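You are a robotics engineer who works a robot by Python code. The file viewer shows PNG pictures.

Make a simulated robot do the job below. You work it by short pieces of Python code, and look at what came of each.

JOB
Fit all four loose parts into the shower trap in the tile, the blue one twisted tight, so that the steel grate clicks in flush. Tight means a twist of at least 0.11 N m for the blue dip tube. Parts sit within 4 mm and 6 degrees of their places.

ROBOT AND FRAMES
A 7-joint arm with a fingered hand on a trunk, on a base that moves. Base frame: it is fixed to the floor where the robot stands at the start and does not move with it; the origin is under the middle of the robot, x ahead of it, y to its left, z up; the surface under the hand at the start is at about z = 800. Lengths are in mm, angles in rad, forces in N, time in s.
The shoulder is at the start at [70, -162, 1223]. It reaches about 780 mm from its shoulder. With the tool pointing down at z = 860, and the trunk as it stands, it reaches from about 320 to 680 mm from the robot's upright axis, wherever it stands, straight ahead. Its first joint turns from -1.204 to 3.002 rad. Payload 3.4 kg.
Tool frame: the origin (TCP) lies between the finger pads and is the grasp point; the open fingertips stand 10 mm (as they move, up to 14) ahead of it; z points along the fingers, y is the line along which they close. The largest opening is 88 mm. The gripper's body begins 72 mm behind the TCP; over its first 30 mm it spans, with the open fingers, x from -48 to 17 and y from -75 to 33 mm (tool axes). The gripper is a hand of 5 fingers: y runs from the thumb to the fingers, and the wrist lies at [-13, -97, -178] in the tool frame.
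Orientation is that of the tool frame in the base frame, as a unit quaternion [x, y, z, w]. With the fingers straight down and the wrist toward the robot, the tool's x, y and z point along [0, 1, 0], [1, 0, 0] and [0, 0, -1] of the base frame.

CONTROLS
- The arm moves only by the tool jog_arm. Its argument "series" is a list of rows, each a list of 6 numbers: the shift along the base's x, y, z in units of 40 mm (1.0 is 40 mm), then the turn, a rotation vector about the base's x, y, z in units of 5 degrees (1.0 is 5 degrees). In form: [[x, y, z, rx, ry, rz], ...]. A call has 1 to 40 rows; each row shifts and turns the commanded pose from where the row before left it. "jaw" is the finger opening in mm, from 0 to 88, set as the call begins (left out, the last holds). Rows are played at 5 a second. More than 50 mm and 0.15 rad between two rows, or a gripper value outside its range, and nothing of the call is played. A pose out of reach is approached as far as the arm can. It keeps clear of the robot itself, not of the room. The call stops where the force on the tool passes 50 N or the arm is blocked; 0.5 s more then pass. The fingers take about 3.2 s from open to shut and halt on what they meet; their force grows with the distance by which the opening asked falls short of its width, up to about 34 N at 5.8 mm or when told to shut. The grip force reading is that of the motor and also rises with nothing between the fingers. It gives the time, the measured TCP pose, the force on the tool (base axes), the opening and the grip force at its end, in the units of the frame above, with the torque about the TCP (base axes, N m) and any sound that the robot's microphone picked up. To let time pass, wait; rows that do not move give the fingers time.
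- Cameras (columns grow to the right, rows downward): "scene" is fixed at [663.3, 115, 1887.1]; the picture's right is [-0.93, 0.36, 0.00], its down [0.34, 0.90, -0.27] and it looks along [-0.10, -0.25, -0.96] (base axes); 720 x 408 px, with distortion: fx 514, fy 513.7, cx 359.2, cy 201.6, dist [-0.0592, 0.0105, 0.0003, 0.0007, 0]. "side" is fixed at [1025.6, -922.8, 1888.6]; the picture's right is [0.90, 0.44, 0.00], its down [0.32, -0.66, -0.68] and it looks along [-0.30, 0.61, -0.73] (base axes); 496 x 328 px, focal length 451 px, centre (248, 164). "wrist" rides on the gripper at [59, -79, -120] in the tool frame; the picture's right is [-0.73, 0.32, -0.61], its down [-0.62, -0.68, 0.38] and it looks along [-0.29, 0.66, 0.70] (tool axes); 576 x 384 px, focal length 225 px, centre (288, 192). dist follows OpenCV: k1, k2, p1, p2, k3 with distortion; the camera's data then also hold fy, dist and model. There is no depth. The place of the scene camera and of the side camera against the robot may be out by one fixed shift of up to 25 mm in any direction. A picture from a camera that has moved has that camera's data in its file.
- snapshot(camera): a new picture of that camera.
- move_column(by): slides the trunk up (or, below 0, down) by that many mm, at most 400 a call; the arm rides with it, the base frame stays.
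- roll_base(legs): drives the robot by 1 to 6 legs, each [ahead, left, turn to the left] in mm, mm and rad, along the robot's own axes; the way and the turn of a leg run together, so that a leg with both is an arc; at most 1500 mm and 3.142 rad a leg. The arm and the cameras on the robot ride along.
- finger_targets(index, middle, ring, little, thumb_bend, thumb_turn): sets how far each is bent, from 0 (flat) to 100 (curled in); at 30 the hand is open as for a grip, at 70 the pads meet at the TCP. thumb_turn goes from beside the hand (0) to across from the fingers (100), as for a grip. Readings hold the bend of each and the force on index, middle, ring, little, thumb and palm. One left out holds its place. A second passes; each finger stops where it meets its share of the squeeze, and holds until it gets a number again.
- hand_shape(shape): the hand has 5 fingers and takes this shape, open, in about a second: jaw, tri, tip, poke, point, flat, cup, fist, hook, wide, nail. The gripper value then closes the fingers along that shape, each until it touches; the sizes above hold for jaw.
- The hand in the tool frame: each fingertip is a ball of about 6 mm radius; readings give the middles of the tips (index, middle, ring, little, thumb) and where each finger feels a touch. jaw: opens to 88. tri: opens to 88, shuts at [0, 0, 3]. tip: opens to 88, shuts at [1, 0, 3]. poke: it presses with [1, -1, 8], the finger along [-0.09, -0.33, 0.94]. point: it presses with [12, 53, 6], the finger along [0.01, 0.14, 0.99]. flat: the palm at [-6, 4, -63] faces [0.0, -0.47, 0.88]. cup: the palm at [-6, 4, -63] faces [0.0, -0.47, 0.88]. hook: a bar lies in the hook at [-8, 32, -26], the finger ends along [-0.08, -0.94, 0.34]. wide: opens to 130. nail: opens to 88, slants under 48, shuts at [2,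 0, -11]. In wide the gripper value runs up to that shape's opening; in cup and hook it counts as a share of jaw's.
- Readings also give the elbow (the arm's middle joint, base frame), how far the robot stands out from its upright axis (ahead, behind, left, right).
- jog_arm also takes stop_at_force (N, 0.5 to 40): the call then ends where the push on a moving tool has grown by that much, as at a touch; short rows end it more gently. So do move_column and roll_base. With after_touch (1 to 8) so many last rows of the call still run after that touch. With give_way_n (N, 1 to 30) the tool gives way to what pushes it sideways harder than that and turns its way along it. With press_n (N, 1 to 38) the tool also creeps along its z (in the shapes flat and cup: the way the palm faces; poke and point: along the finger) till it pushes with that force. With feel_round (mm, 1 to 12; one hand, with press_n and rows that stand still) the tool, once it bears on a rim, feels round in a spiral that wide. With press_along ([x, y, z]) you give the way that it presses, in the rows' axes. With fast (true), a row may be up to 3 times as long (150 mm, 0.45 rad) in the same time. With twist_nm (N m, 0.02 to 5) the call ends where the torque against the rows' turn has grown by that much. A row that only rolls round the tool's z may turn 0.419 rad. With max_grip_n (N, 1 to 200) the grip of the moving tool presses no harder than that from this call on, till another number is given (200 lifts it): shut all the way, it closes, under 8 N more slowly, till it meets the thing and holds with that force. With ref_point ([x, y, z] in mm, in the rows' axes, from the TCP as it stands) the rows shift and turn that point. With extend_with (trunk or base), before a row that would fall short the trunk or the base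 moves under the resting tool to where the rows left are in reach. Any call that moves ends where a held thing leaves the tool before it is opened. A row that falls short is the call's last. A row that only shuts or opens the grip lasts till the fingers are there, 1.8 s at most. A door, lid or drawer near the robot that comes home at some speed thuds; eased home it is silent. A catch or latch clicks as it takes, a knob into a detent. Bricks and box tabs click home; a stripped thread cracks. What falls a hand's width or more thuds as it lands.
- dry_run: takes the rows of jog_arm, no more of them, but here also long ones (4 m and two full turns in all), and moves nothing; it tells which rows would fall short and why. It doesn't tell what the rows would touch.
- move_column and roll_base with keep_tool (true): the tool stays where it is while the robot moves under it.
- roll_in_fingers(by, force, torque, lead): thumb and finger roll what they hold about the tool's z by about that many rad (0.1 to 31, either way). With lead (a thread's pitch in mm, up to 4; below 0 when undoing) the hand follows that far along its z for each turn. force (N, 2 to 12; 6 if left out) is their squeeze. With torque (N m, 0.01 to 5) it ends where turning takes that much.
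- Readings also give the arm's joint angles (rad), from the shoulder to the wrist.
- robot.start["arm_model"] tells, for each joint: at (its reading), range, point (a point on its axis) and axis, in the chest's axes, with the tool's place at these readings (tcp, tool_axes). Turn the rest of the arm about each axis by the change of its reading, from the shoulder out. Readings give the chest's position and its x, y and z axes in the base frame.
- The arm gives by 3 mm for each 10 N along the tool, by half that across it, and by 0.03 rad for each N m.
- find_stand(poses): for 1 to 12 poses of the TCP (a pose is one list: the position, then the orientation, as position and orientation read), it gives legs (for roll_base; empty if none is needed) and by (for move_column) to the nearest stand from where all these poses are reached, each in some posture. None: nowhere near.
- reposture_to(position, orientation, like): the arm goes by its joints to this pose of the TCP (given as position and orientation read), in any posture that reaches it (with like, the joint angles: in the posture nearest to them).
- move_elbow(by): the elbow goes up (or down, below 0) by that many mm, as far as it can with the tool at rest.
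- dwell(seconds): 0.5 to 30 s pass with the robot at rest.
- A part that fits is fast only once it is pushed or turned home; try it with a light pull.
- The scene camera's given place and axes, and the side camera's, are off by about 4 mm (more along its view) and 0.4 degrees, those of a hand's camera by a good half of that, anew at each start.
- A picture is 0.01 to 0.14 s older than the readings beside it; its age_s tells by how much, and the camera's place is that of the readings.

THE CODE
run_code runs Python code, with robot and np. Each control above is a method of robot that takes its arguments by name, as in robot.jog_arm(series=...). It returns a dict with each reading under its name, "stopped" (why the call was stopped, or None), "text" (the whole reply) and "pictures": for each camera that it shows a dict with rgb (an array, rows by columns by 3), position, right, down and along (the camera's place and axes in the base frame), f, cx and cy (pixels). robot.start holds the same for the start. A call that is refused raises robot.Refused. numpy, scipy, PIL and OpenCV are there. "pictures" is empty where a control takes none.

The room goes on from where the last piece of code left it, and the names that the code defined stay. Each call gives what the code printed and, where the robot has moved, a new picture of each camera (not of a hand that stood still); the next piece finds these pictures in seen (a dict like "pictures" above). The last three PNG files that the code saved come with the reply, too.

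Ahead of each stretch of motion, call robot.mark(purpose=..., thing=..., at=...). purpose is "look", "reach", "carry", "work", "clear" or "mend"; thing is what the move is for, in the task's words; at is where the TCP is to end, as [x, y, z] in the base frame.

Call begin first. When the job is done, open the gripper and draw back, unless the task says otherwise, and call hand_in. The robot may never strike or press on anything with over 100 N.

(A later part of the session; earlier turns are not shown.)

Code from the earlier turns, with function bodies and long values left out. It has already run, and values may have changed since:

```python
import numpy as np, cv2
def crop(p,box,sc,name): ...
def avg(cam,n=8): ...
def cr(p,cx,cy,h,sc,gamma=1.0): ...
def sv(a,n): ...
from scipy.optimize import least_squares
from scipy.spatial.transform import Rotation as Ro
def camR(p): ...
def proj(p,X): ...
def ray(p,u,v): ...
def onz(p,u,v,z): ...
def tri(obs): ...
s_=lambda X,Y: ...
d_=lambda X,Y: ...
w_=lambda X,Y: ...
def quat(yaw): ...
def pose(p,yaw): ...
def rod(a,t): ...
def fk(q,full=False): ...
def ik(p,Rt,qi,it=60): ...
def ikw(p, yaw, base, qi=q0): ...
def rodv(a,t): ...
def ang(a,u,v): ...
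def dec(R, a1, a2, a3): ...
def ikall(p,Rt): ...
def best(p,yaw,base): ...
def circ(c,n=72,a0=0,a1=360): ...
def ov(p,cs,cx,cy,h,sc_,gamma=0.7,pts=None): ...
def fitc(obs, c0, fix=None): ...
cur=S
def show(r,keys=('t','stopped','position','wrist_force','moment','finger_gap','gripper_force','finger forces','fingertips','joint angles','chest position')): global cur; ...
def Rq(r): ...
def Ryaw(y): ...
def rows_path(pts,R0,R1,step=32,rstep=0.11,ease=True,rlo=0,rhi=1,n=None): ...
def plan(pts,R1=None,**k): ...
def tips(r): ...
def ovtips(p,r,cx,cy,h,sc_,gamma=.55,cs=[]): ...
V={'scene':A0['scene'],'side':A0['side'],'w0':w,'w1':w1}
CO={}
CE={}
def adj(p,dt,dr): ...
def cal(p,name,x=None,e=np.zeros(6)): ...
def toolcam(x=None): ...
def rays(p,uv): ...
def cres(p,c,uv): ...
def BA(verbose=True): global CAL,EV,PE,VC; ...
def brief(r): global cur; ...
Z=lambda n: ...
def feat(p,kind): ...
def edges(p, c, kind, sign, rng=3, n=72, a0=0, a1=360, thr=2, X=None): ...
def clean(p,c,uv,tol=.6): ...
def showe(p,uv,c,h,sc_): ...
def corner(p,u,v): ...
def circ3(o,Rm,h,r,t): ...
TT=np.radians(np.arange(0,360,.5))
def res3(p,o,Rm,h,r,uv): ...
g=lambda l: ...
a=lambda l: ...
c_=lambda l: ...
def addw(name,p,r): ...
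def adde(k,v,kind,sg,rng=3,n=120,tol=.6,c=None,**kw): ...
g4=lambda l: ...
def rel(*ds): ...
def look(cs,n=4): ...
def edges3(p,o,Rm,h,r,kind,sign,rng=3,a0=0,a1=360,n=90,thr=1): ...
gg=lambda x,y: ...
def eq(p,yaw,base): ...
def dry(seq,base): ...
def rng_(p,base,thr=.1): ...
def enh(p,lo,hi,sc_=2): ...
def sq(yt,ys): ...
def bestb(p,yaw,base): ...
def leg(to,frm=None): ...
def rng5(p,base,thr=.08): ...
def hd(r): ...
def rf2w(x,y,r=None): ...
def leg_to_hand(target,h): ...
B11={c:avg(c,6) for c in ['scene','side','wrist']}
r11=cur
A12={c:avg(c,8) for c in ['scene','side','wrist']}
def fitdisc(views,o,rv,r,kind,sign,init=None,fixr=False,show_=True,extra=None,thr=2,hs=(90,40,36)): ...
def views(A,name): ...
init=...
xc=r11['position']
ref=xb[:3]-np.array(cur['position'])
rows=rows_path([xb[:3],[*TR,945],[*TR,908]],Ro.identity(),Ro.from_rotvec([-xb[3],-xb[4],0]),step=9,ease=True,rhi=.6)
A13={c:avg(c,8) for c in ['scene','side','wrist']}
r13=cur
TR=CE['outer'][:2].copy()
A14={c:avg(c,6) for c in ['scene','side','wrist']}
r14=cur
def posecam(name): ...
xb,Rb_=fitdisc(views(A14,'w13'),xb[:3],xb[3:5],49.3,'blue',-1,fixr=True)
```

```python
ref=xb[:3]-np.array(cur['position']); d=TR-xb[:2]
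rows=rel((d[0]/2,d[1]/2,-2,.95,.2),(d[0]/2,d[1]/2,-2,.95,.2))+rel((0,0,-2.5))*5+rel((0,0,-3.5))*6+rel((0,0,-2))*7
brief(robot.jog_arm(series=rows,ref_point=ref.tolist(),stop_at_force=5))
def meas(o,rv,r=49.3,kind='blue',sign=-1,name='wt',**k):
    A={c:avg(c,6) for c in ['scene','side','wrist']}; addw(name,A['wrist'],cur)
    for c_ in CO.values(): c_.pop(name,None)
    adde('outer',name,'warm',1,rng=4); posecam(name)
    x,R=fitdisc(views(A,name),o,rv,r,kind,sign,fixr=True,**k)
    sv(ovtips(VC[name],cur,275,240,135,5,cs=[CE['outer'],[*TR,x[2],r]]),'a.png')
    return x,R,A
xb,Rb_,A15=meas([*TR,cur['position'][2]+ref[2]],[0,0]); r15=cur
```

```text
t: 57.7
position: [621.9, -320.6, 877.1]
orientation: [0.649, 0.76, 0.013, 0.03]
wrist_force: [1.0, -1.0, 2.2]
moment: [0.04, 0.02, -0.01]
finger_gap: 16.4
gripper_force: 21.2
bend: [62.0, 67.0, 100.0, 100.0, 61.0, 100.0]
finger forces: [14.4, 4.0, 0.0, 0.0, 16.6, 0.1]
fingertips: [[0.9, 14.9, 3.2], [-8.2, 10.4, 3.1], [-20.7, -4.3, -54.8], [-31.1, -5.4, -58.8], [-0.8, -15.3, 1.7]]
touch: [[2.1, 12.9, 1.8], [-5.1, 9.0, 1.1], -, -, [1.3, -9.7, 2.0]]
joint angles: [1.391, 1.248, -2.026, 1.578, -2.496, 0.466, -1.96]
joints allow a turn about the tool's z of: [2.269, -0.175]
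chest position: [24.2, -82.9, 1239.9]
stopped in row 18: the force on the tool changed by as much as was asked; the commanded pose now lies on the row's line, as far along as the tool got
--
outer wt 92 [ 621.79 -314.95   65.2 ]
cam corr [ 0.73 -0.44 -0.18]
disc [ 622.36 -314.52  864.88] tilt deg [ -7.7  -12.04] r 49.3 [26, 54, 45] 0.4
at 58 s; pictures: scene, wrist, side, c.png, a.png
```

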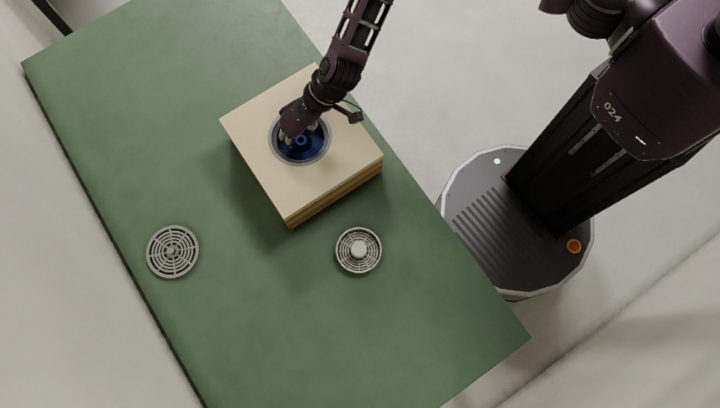

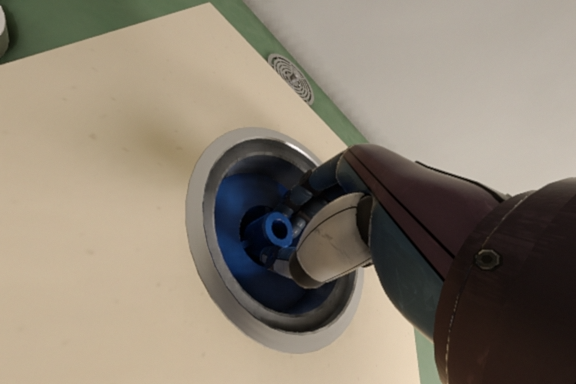

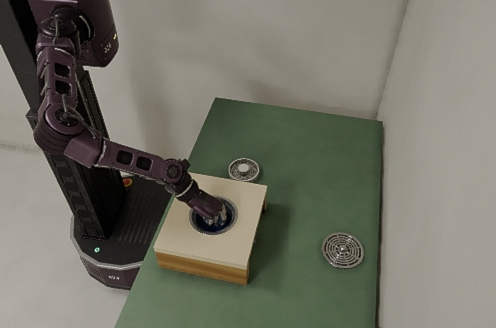

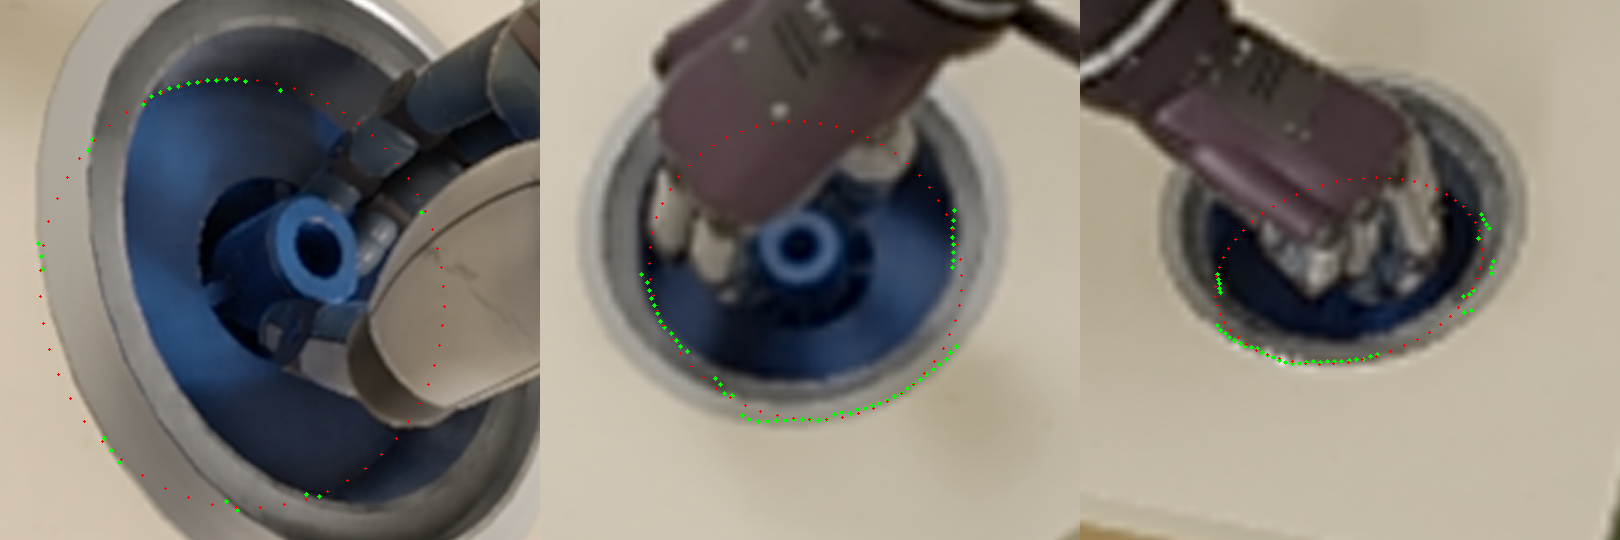

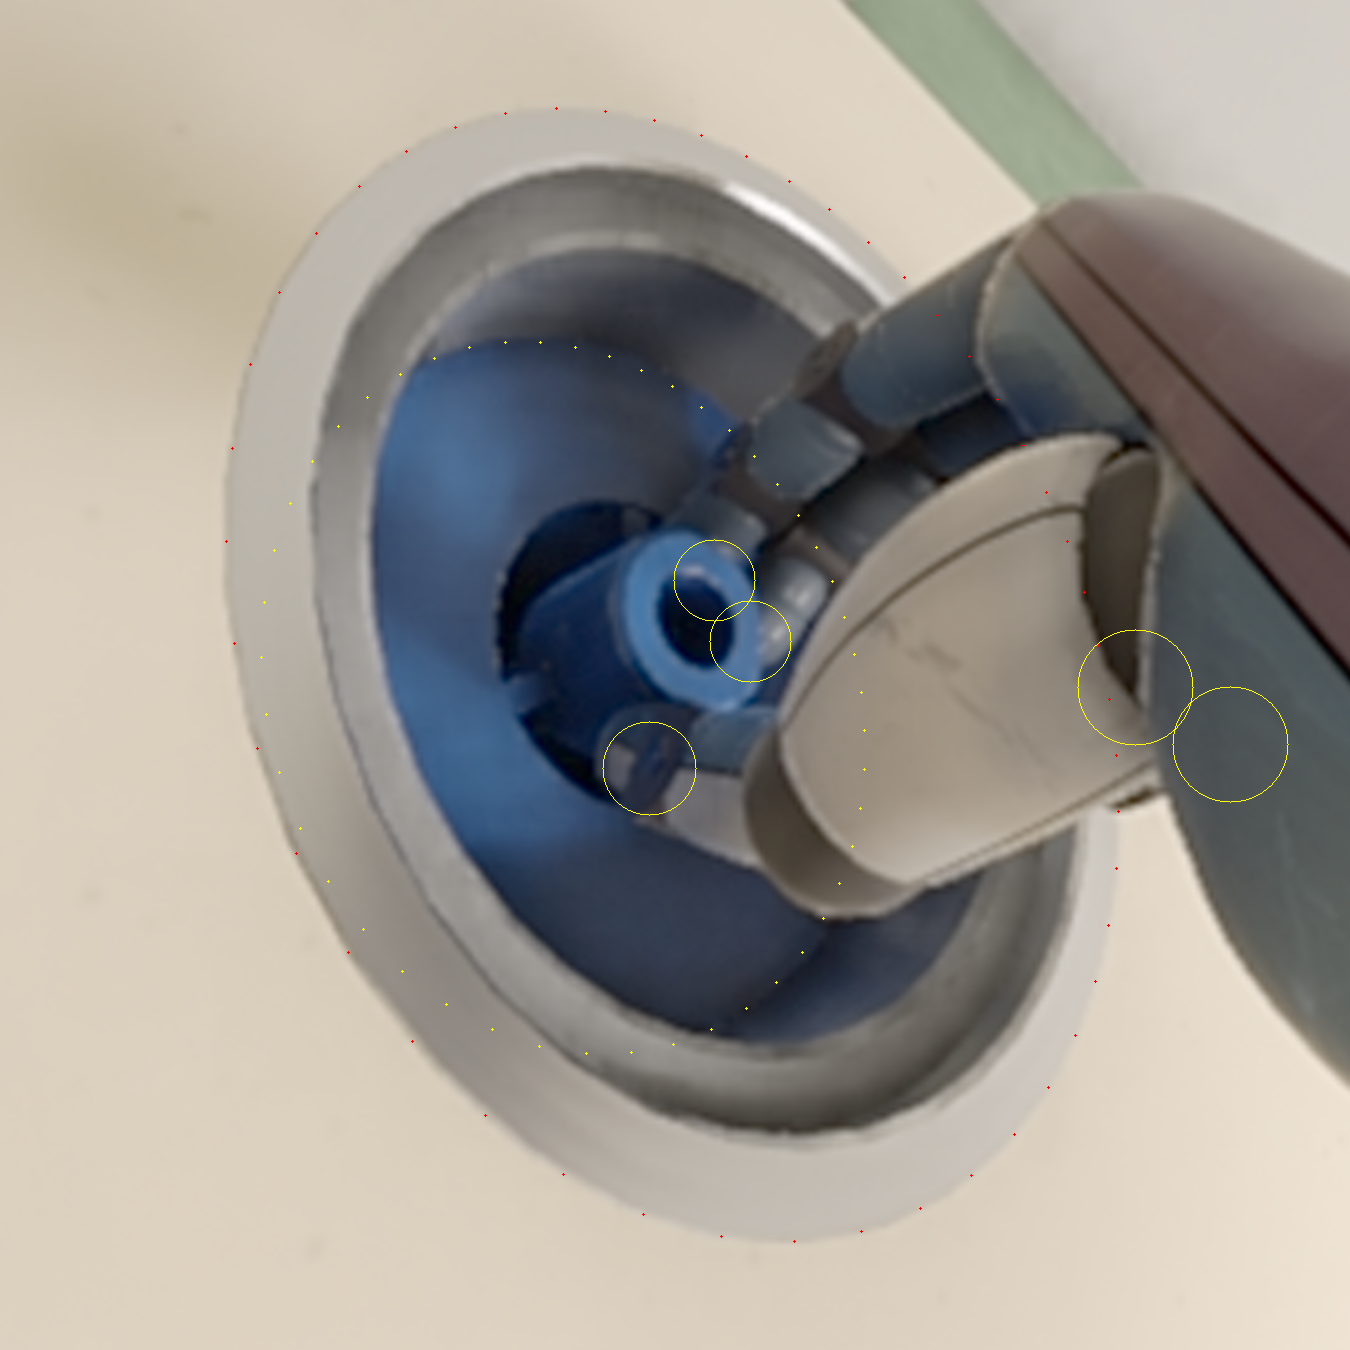

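```python
hub=onz(VC['wt'],140+696/5,105+620/5,880.5); print('hub',hub)
robot.mark(purpose='mend',thing='blue dip tube',at=[*TR,877])
def yaw_of(r): y=Rq(r).apply([0,1,0]); return np.degrees(np.arctan2(y[1],y[0]))
tgt=[TR[0]-.3,TR[1],877.3]
rows=Z(2)+plan([tgt],Ryaw(yaw_of(cur)),n=3,ease=False)
brief(robot.jog_arm(series=rows,jaw=32))
def polar(p,z=865.):
    a=np.radians(np.arange(0,360,.25)); r=np.linspace(10,26,100); X=np.stack([TR[0]+r[:,None]*np.cos(a),TR[1]+r[:,None]*np.sin(a),np.full((100,len(a)),z)],-1)
    uv=proj(p,X.reshape(-1,3)).reshape(100,-1,2).astype(np.float32); im=cv2.remap((255*(p['f64']/255)**.55).astype(np.float32),uv[...,0],uv[...,1],cv2.INTER_CUBIC).clip(0,255).astype(np.uint8)
    for d in range(0,360,10):
        cv2.line(im,(d*4,92),(d*4,99),(255,255,0),1)
        if d%30==0: cv2.putText(im,str(d),(d*4+2,90),0,.4,(255,255,0),1)
    return im
POL=[]
def spokes():
    A={c:avg(c,8) for c in ['scene','side','wrist']}; addw('wt',A['wrist'],cur); adde('outer','wt','warm',1,rng=4); posecam('wt')
    POL.append(np.vstack([polar(VC['wt']),polar(cal(A['scene'],'scene')),np.zeros((6,1440,3),np.uint8)])); sv(np.vstack(POL[-5:]),'b.png')
    sv(ovtips(VC['wt'],cur,275,240,100,6,cs=[CE['outer'],[*TR,865,49.3],[*TR,880,13]]),'a.png'); return A
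A16=spokes()
```

```text
hub [ 624.23 -316.1   880.5 ]
t: 59.8
position: [622.4, -314.4, 877.1]
orientation: [0.649, 0.761, 0.0, -0.001]
wrist_force: [-1.8, -0.9, 2.6]
moment: [0.02, 0.11, 0.0]
finger_gap: 34.9
gripper_force: 23.4
bend: [56.0, 56.0, 95.0, 97.0, 53.0, 99.0]
finger forces: [0.2, 0.0, 0.2, 0.0, 3.0, 0.1]
fingertips: [[6.1, 20.9, 2.6], [-7.0, 21.3, 2.6], [-20.9, -6.4, -45.6], [-31.0, -7.0, -52.0], [1.5, -27.7, 3.3]]
touch: [-, -, -, -, [4.2, -31.4, 10.3]]
joint angles: [1.454, 1.216, -2.086, 1.543, -2.297, 0.456, -2.098]
joints allow a turn about the tool's z of: [2.094, -0.175]
chest position: [23.9, -83.3, 1240.0]
--
outer wt 92 [ 623.01 -314.01   65.07]
cam corr [-0.52 -1.02  0.03]
at 60 s; pictures: scene, wrist, side, b.png, a.png
```

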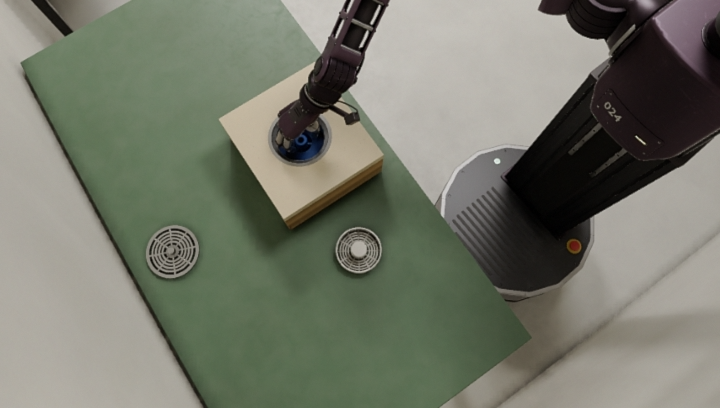

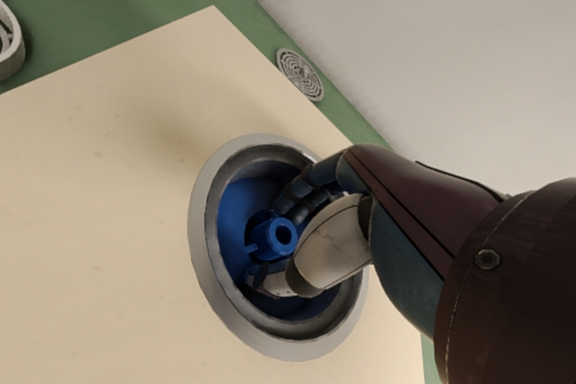

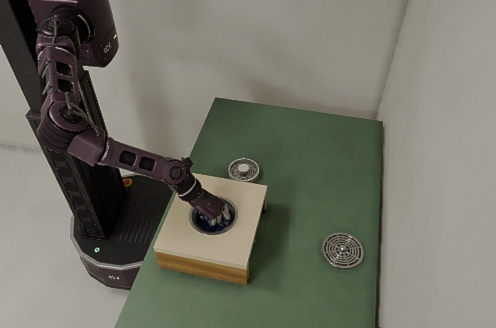

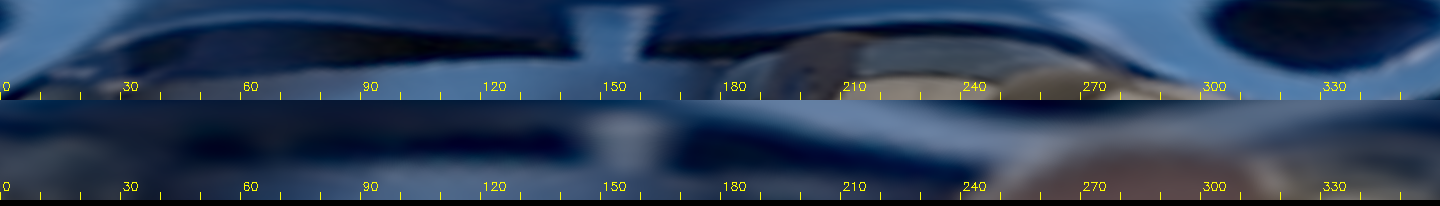

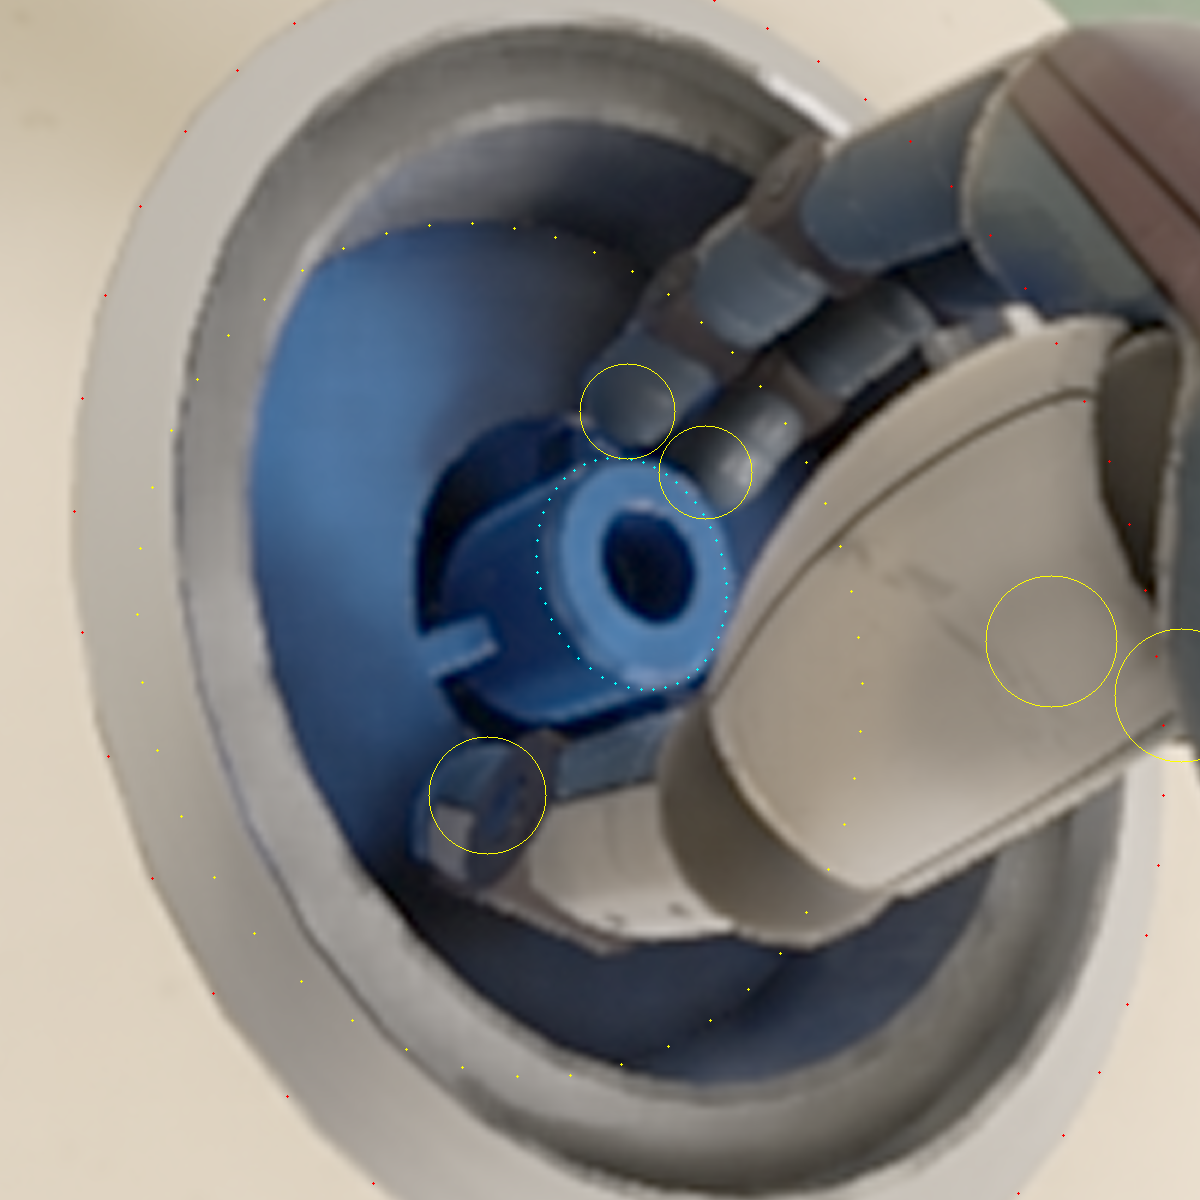

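```python
robot.mark(purpose='work',thing='blue dip tube',at=[*TR,877])
brief(robot.jog_arm(series=rel((.3,-.5,1.2))+Z(7),jaw=0,max_grip_n=18))
A17=spokes()
```

```text
t: 61.6
position: [622.3, -315.0, 878.5]
orientation: [0.648, 0.761, 0.0, -0.002]
wrist_force: [-2.0, 1.0, 1.6]
mean force: [-2.3, 1.59, 1.12]
moment: [0.01, 0.03, -0.05]
finger_gap: 20.8
gripper_force: 17.8
bend: [63.0, 63.0, 100.0, 100.0, 59.0, 100.0]
finger forces: [6.3, 5.4, 0.0, 0.0, 14.3, 0.0]
fingertips: [[8.0, 13.3, 2.8], [-8.0, 15.1, 2.2], [-20.7, -3.6, -53.9], [-31.3, -4.0, -59.7], [2.0, -15.5, 1.9]]
touch: [[7.1, 11.4, 3.4], [-6.3, 11.2, 1.6], -, -, [1.0, -11.5, 2.1]]
joint angles: [1.454, 1.216, -2.089, 1.539, -2.292, 0.454, -2.101]
joints allow a turn about the tool's z of: [2.094, -0.175]
chest position: [22.4, -81.9, 1238.4]
--
outer wt 94 [ 622.87 -314.1    65.06]
cam corr [-0.39 -1.01  0.11]
at 62 s; pictures: scene, wrist, side, b.png, a.png
```

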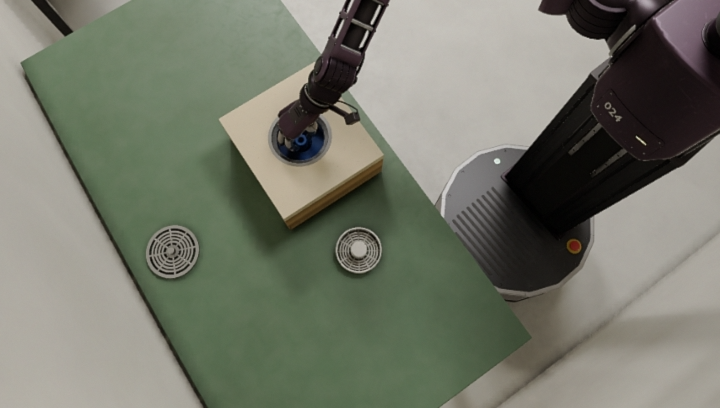

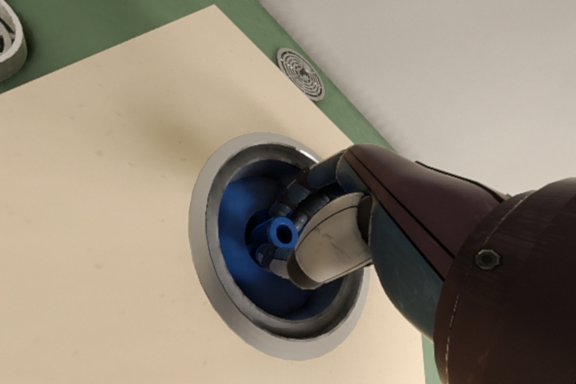

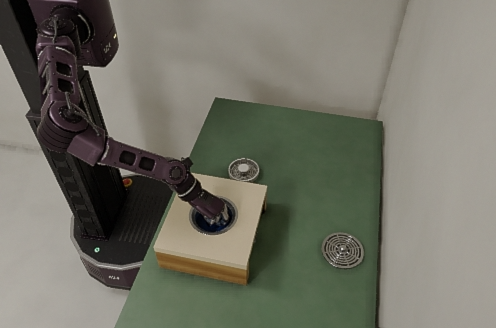

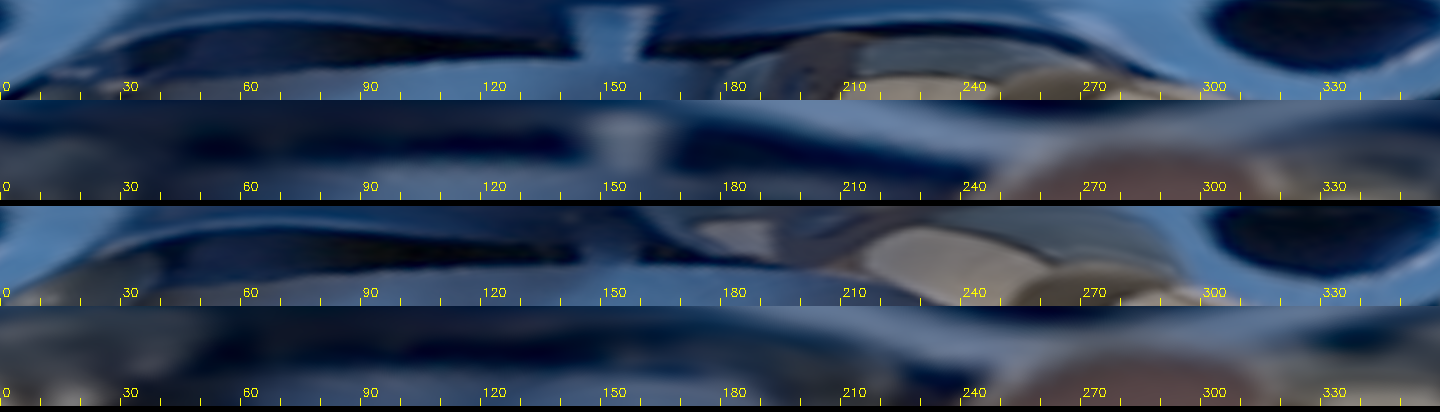

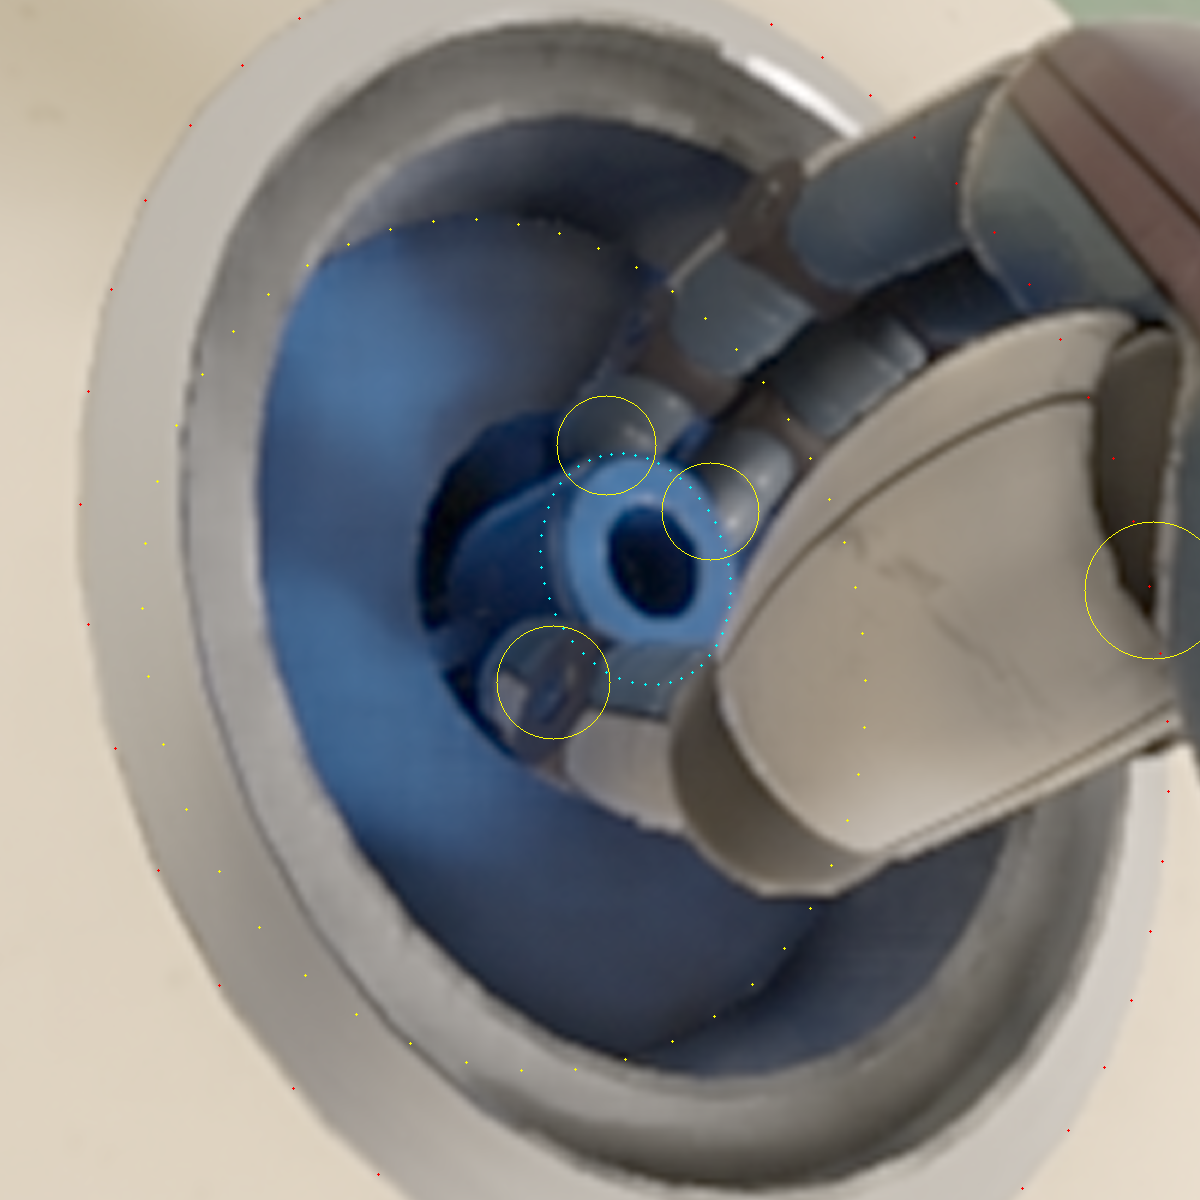

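```python
rows=rel((0,0,0,0,0,-3.5))*28
print(robot.dry_run(series=rows)['text'])
brief(robot.jog_arm(series=rows,press_n=4,twist_nm=0.17))
print('yaw',yaw_of(cur))
A18=spokes()
```

```text
every row is in reach
fingertips at the last pose, as now bent (base frame): [[631.0, -329.0, 875.0], [615.0, -331.0, 876.0], [602.0, -312.0, 932.0], [592.0, -312.0, 937.0], [624.0, -299.0, 876.0]]
t: 67.6
position: [624.1, -314.3, 876.5]
orientation: [1.0, 0.01, 0.003, -0.003]
wrist_force: [0.6, 1.5, 3.4]
moment: [-0.02, 0.01, -0.01]
finger_gap: 21.6
gripper_force: 18.1
bend: [63.0, 63.0, 100.0, 100.0, 59.0, 100.0]
finger forces: [7.4, 7.3, 0.0, 0.1, 14.0, 0.0]
fingertips: [[7.2, 14.8, 3.1], [-8.0, 15.1, 2.2], [-21.6, -2.6, -55.2], [-31.1, -3.9, -60.7], [0.7, -15.5, 1.8]]
touch: [[6.1, 10.6, 3.8], [-7.7, 12.7, 2.5], -, -, [-0.1, -12.2, 1.3]]
joint angles: [1.44, 0.784, -2.07, 1.19, -1.925, 1.435, -0.717]
joints allow a turn about the tool's z of: [0.524, -1.745]
chest position: [21.8, -81.4, 1238.2]
--
yaw -88.85309159031866
outer wt 91 [ 623.69 -314.61   64.91]
cam corr [-0.91 -0.26  0.34]
at 68 s; pictures: scene, wrist, side, b.png, a.png
```

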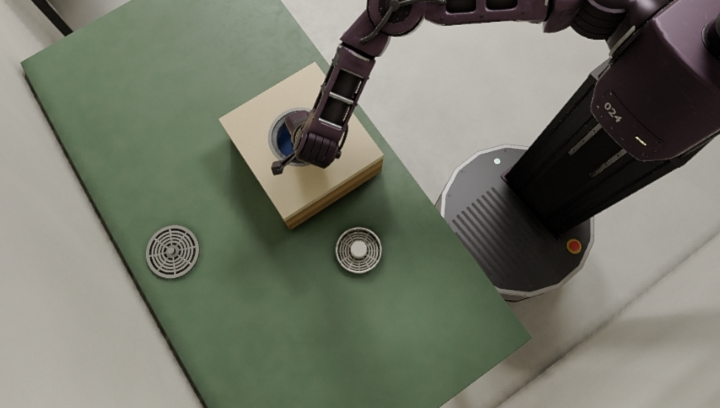

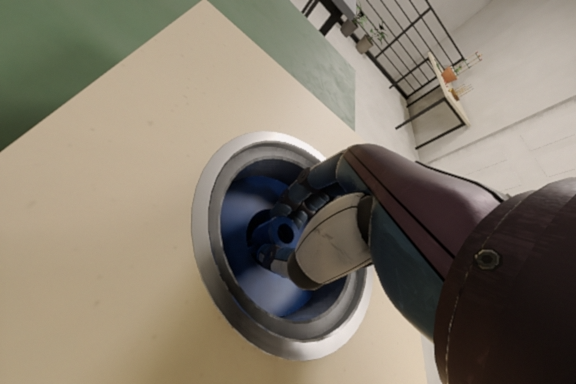

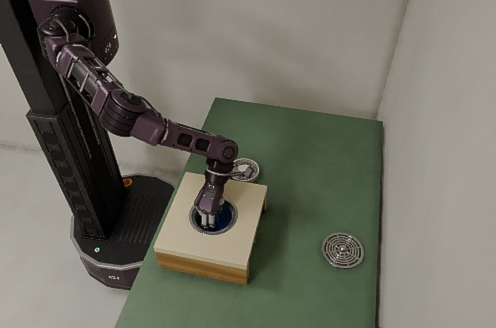

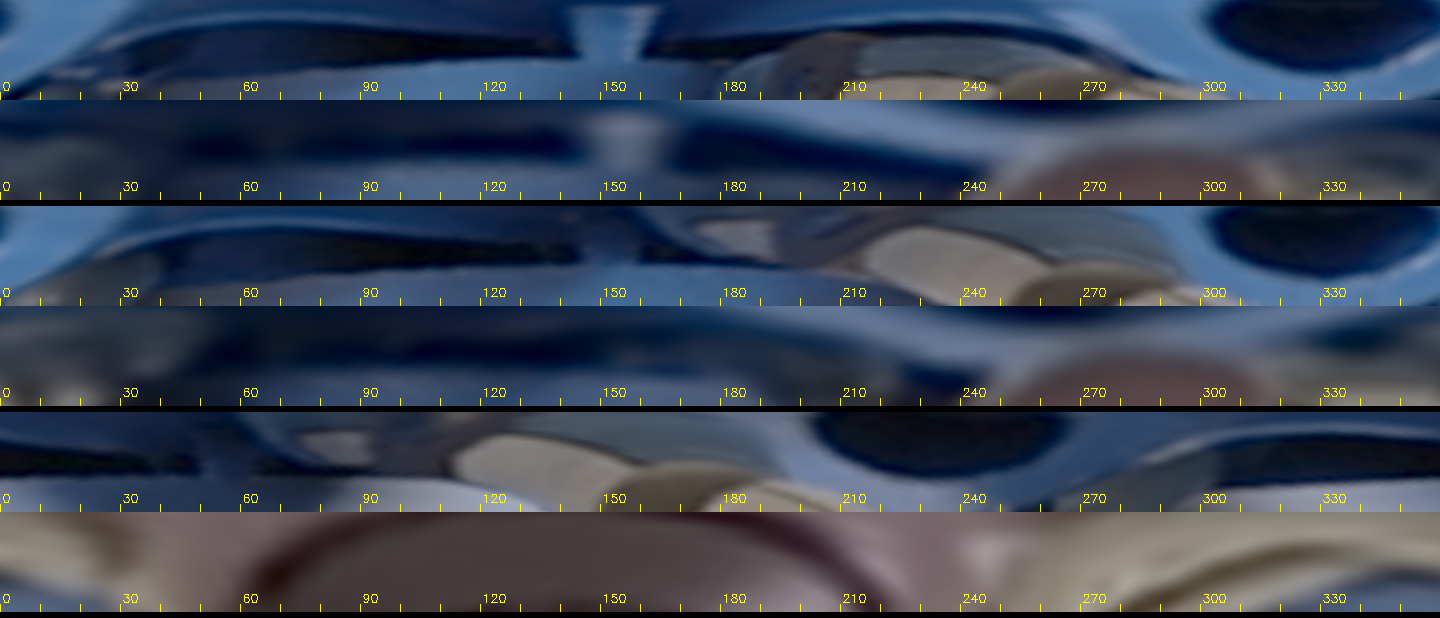

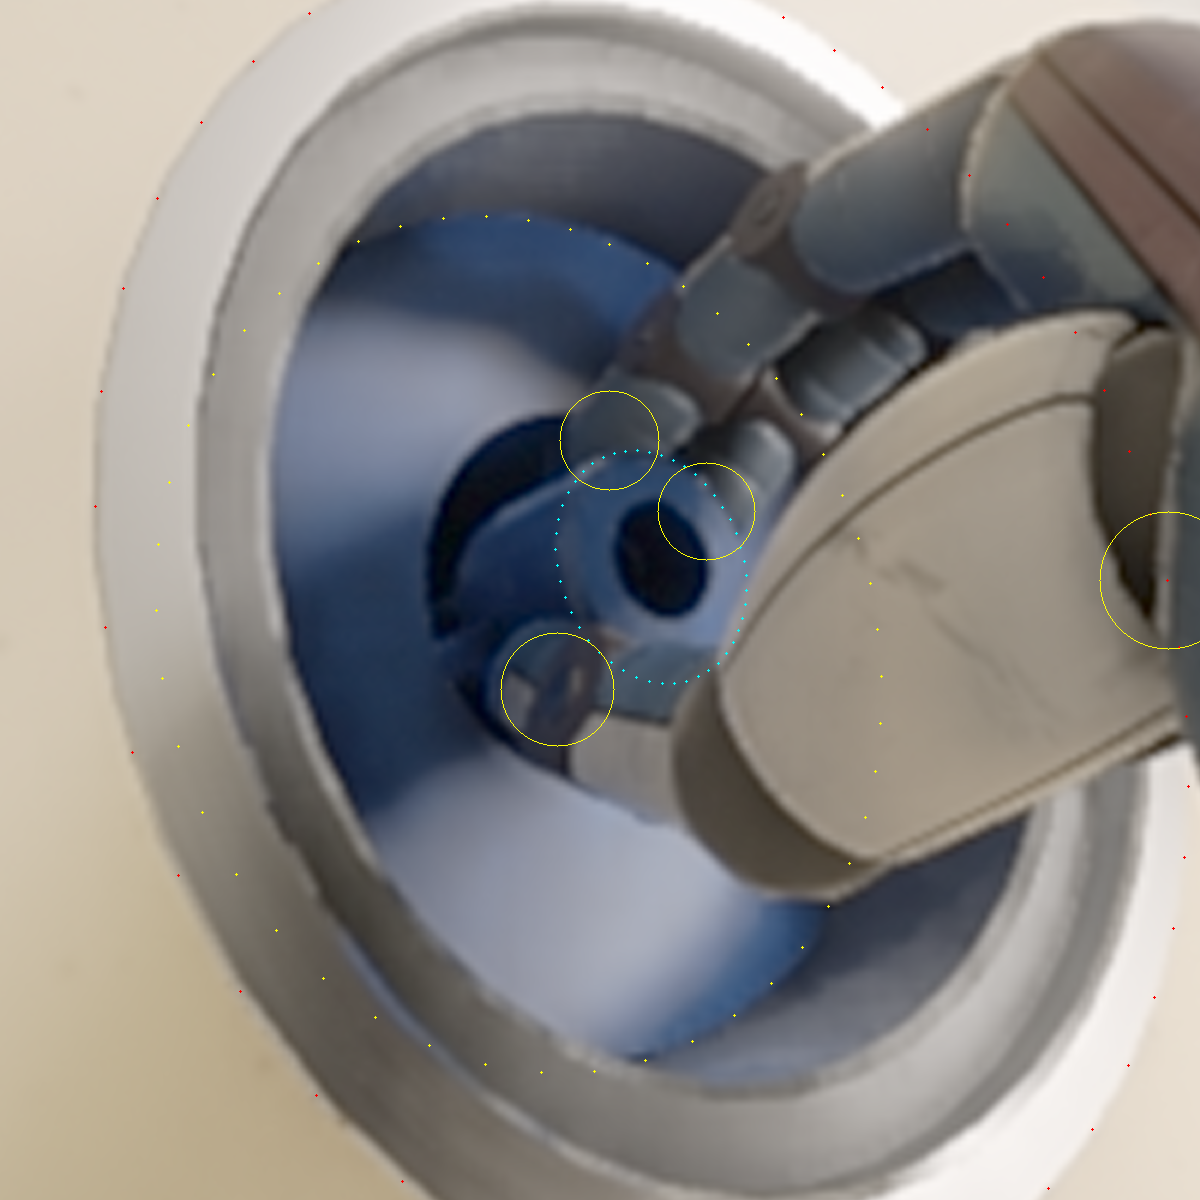

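```python
for n in (8,6,4):
    rows=rel((0,0,0,0,0,-3))*n; t=robot.dry_run(series=rows)['text']; print(n,t[:200])
    if t.startswith('every'): break
if t.startswith('every'):
    brief(robot.jog_arm(series=rows,press_n=4,twist_nm=0.16))
    print('yaw',yaw_of(cur)); A18=spokes()
```

```text
8 every row is in reach
fingertips at the last pose, as now bent (base frame): [[625.0, -331.0, 871.0], [610.0, -326.0, 872.0], [605.0, -305.0, 929.0], [596.0, -300.0, 934.0], [631.0, -301.0, 873.0]]
t: 69.6
position: [623.3, -315.6, 876.8]
orientation: [0.98, -0.197, 0.002, -0.002]
wrist_force: [0.4, 0.7, 3.7]
moment: [-0.02, 0.0, -0.02]
finger_gap: 21.8
gripper_force: 17.8
bend: [63.0, 63.0, 100.0, 100.0, 59.0, 100.0]
finger forces: [7.3, 7.3, 0.1, 0.0, 13.7, 0.0]
fingertips: [[7.2, 14.8, 3.1], [-8.0, 15.1, 2.2], [-21.6, -2.6, -55.2], [-31.1, -3.9, -60.7], [1.3, -15.0, 1.1]]
touch: [[5.8, 11.5, 2.9], [-6.4, 12.7, 2.0], -, -, [-0.5, -12.2, 0.5]]
joint angles: [1.491, 0.59, -2.351, 0.852, -1.442, 1.433, -0.6]
joints allow a turn about the tool's z of: [0.0, -2.269]
chest position: [22.0, -81.4, 1238.2]
--
yaw -112.73185260510978
outer wt 93 [ 623.89 -316.25   65.29]
cam corr [-1.41  1.   -0.31]
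at 70 s; pictures: scene, wrist, side, b.png, a.png
```

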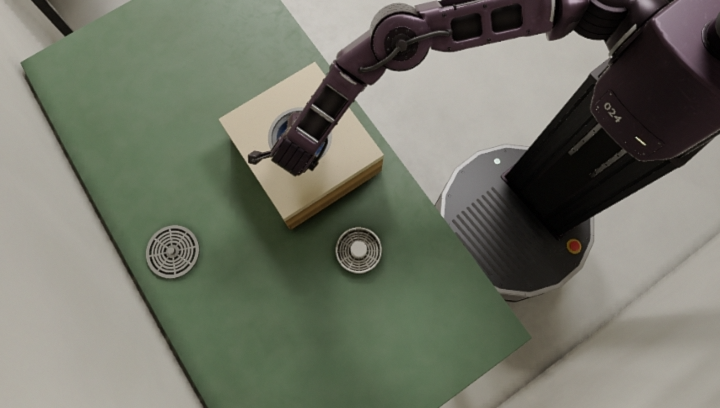

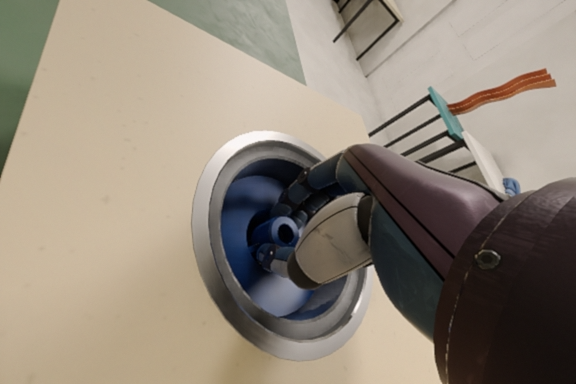

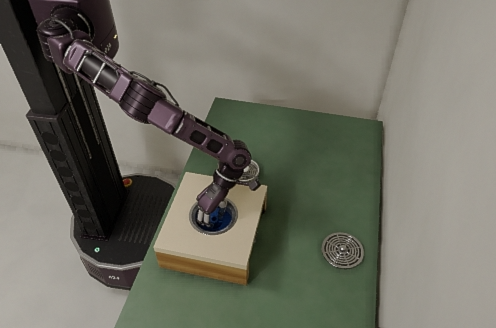

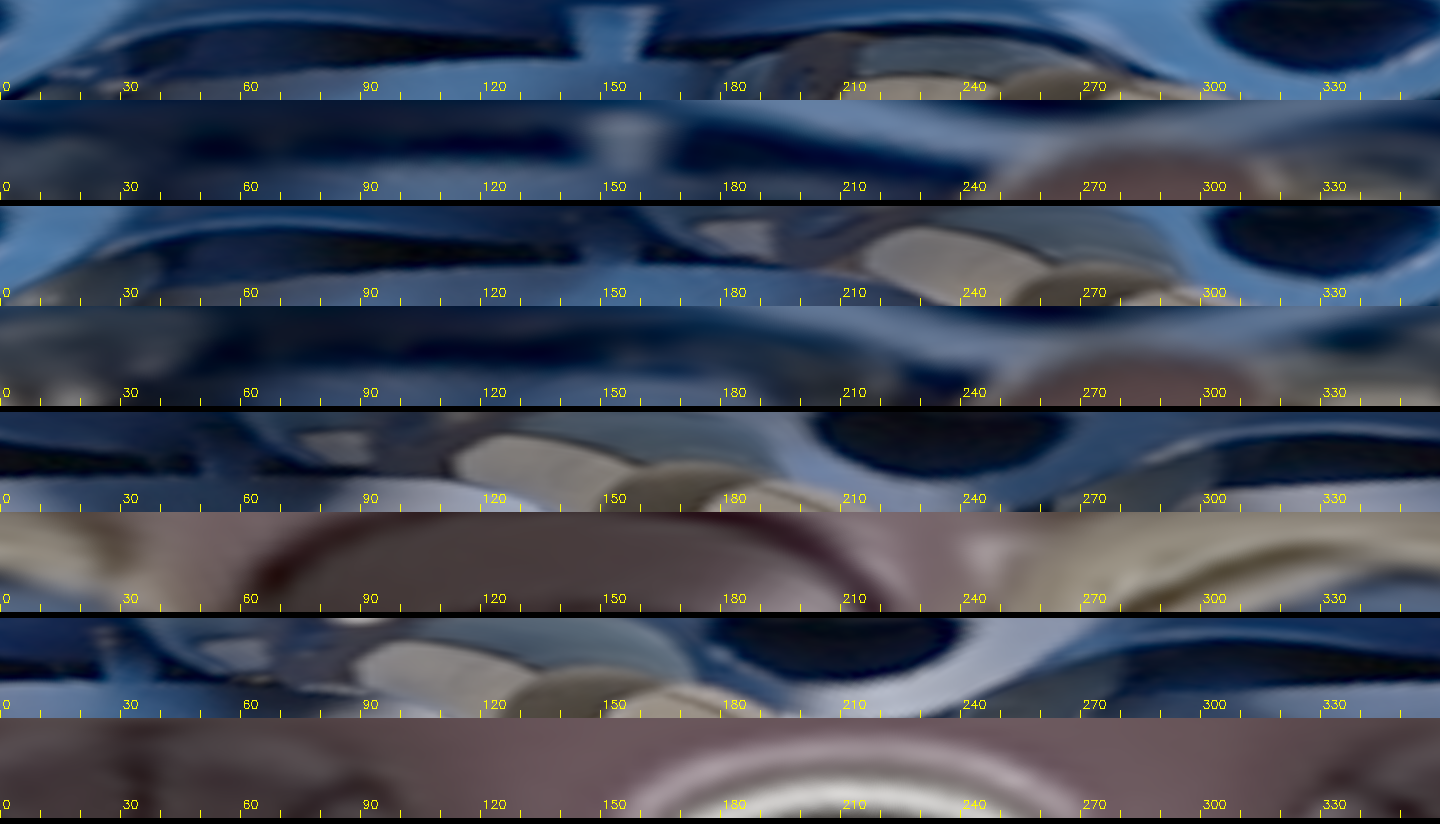

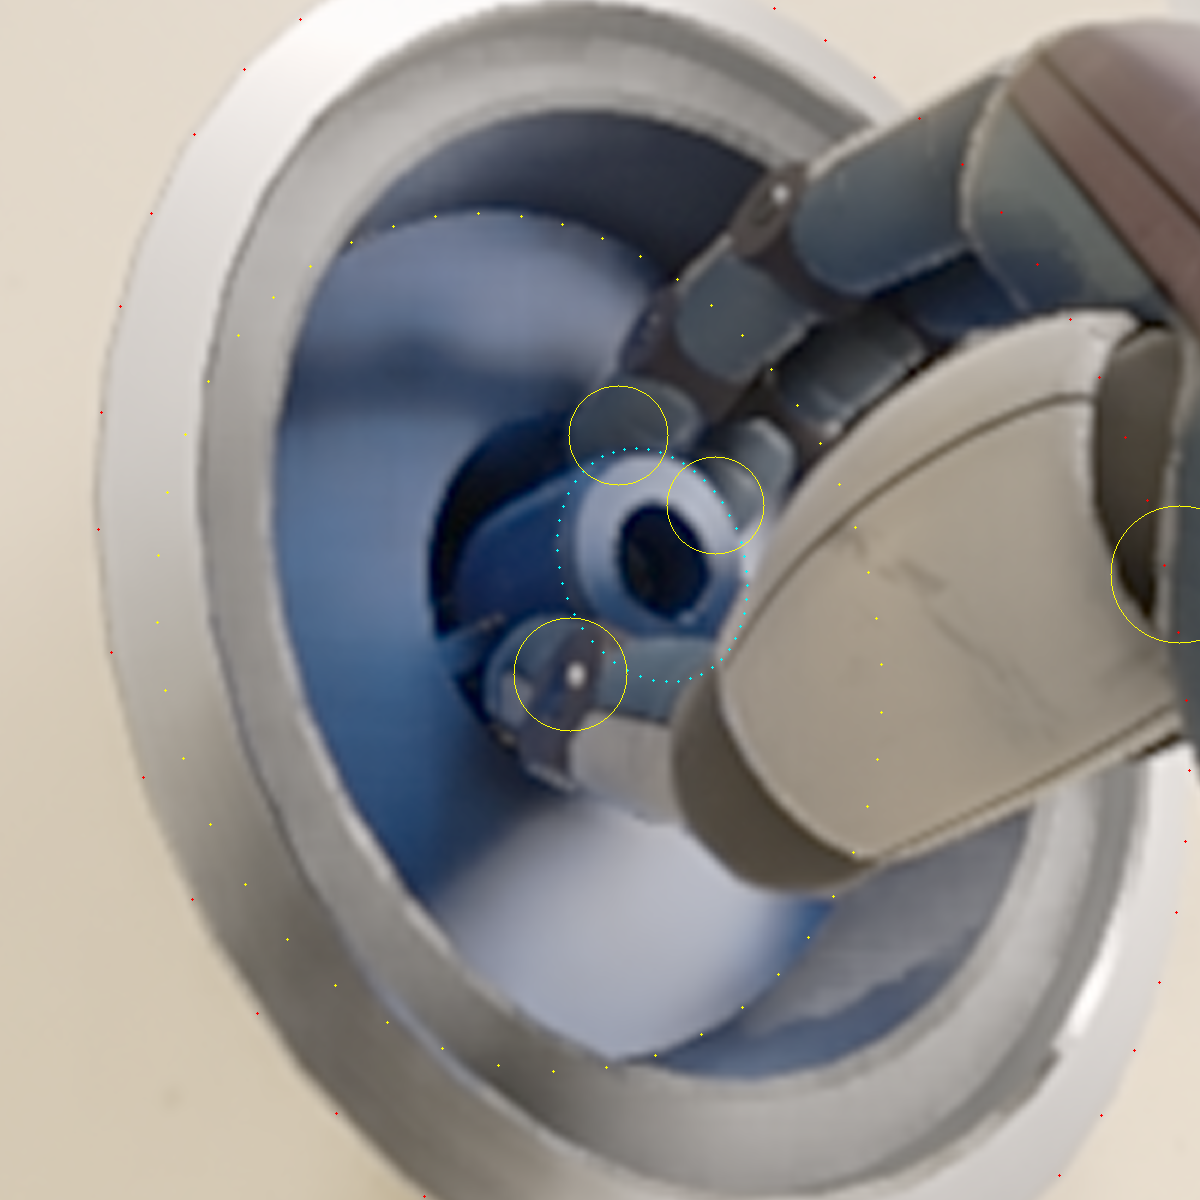

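```python
back=[3,6]+[8]*12+[7,4,2]
rows=rel((0,0,.8),(0,0,.8))+Z(2)+rel(*[(0,0,0,0,0,a) for a in back])
print(sum(back),robot.dry_run(series=rows)['text'][:100])
brief(robot.jog_arm(series=rows,jaw=37))
print('yaw',yaw_of(cur)); A19=spokes()
```

```text
118 every row is in reach
fingertips at the last pose, as now bent (base frame): [[637.0, -308.0, 872.0]
t: 75.0
position: [624.7, -315.7, 877.8]
orientation: [0.674, 0.739, 0.0, 0.0]
wrist_force: [-0.1, -0.3, 3.7]
moment: [0.01, -0.07, -0.01]
finger_gap: 36.6
gripper_force: 0.1
bend: [53.0, 53.0, 95.0, 96.0, 53.0, 100.0]
finger forces: [1.4, 1.3, 0.0, 0.0, 0.9, 0.0]
fingertips: [[7.0, 25.2, 3.8], [-5.9, 24.1, 2.5], [-21.0, -6.1, -46.1], [-30.5, -7.3, -51.8], [-0.2, -24.8, 3.0]]
touch: [[10.0, 26.7, 9.8], [-9.6, 23.2, 10.0], -, -, [2.7, -28.3, 9.1]]
joint angles: [1.534, 1.192, -2.201, 1.557, -2.384, 0.476, -1.915]
joints allow a turn about the tool's z of: [2.094, -0.175]
chest position: [23.4, -81.9, 1239.9]
--
yaw 5.267660320702308
outer wt 93 [ 623.34 -315.39   64.99]
cam corr [-0.92  0.31  0.22]
at 75 s; pictures: scene, wrist, side, b.png, a.png
```

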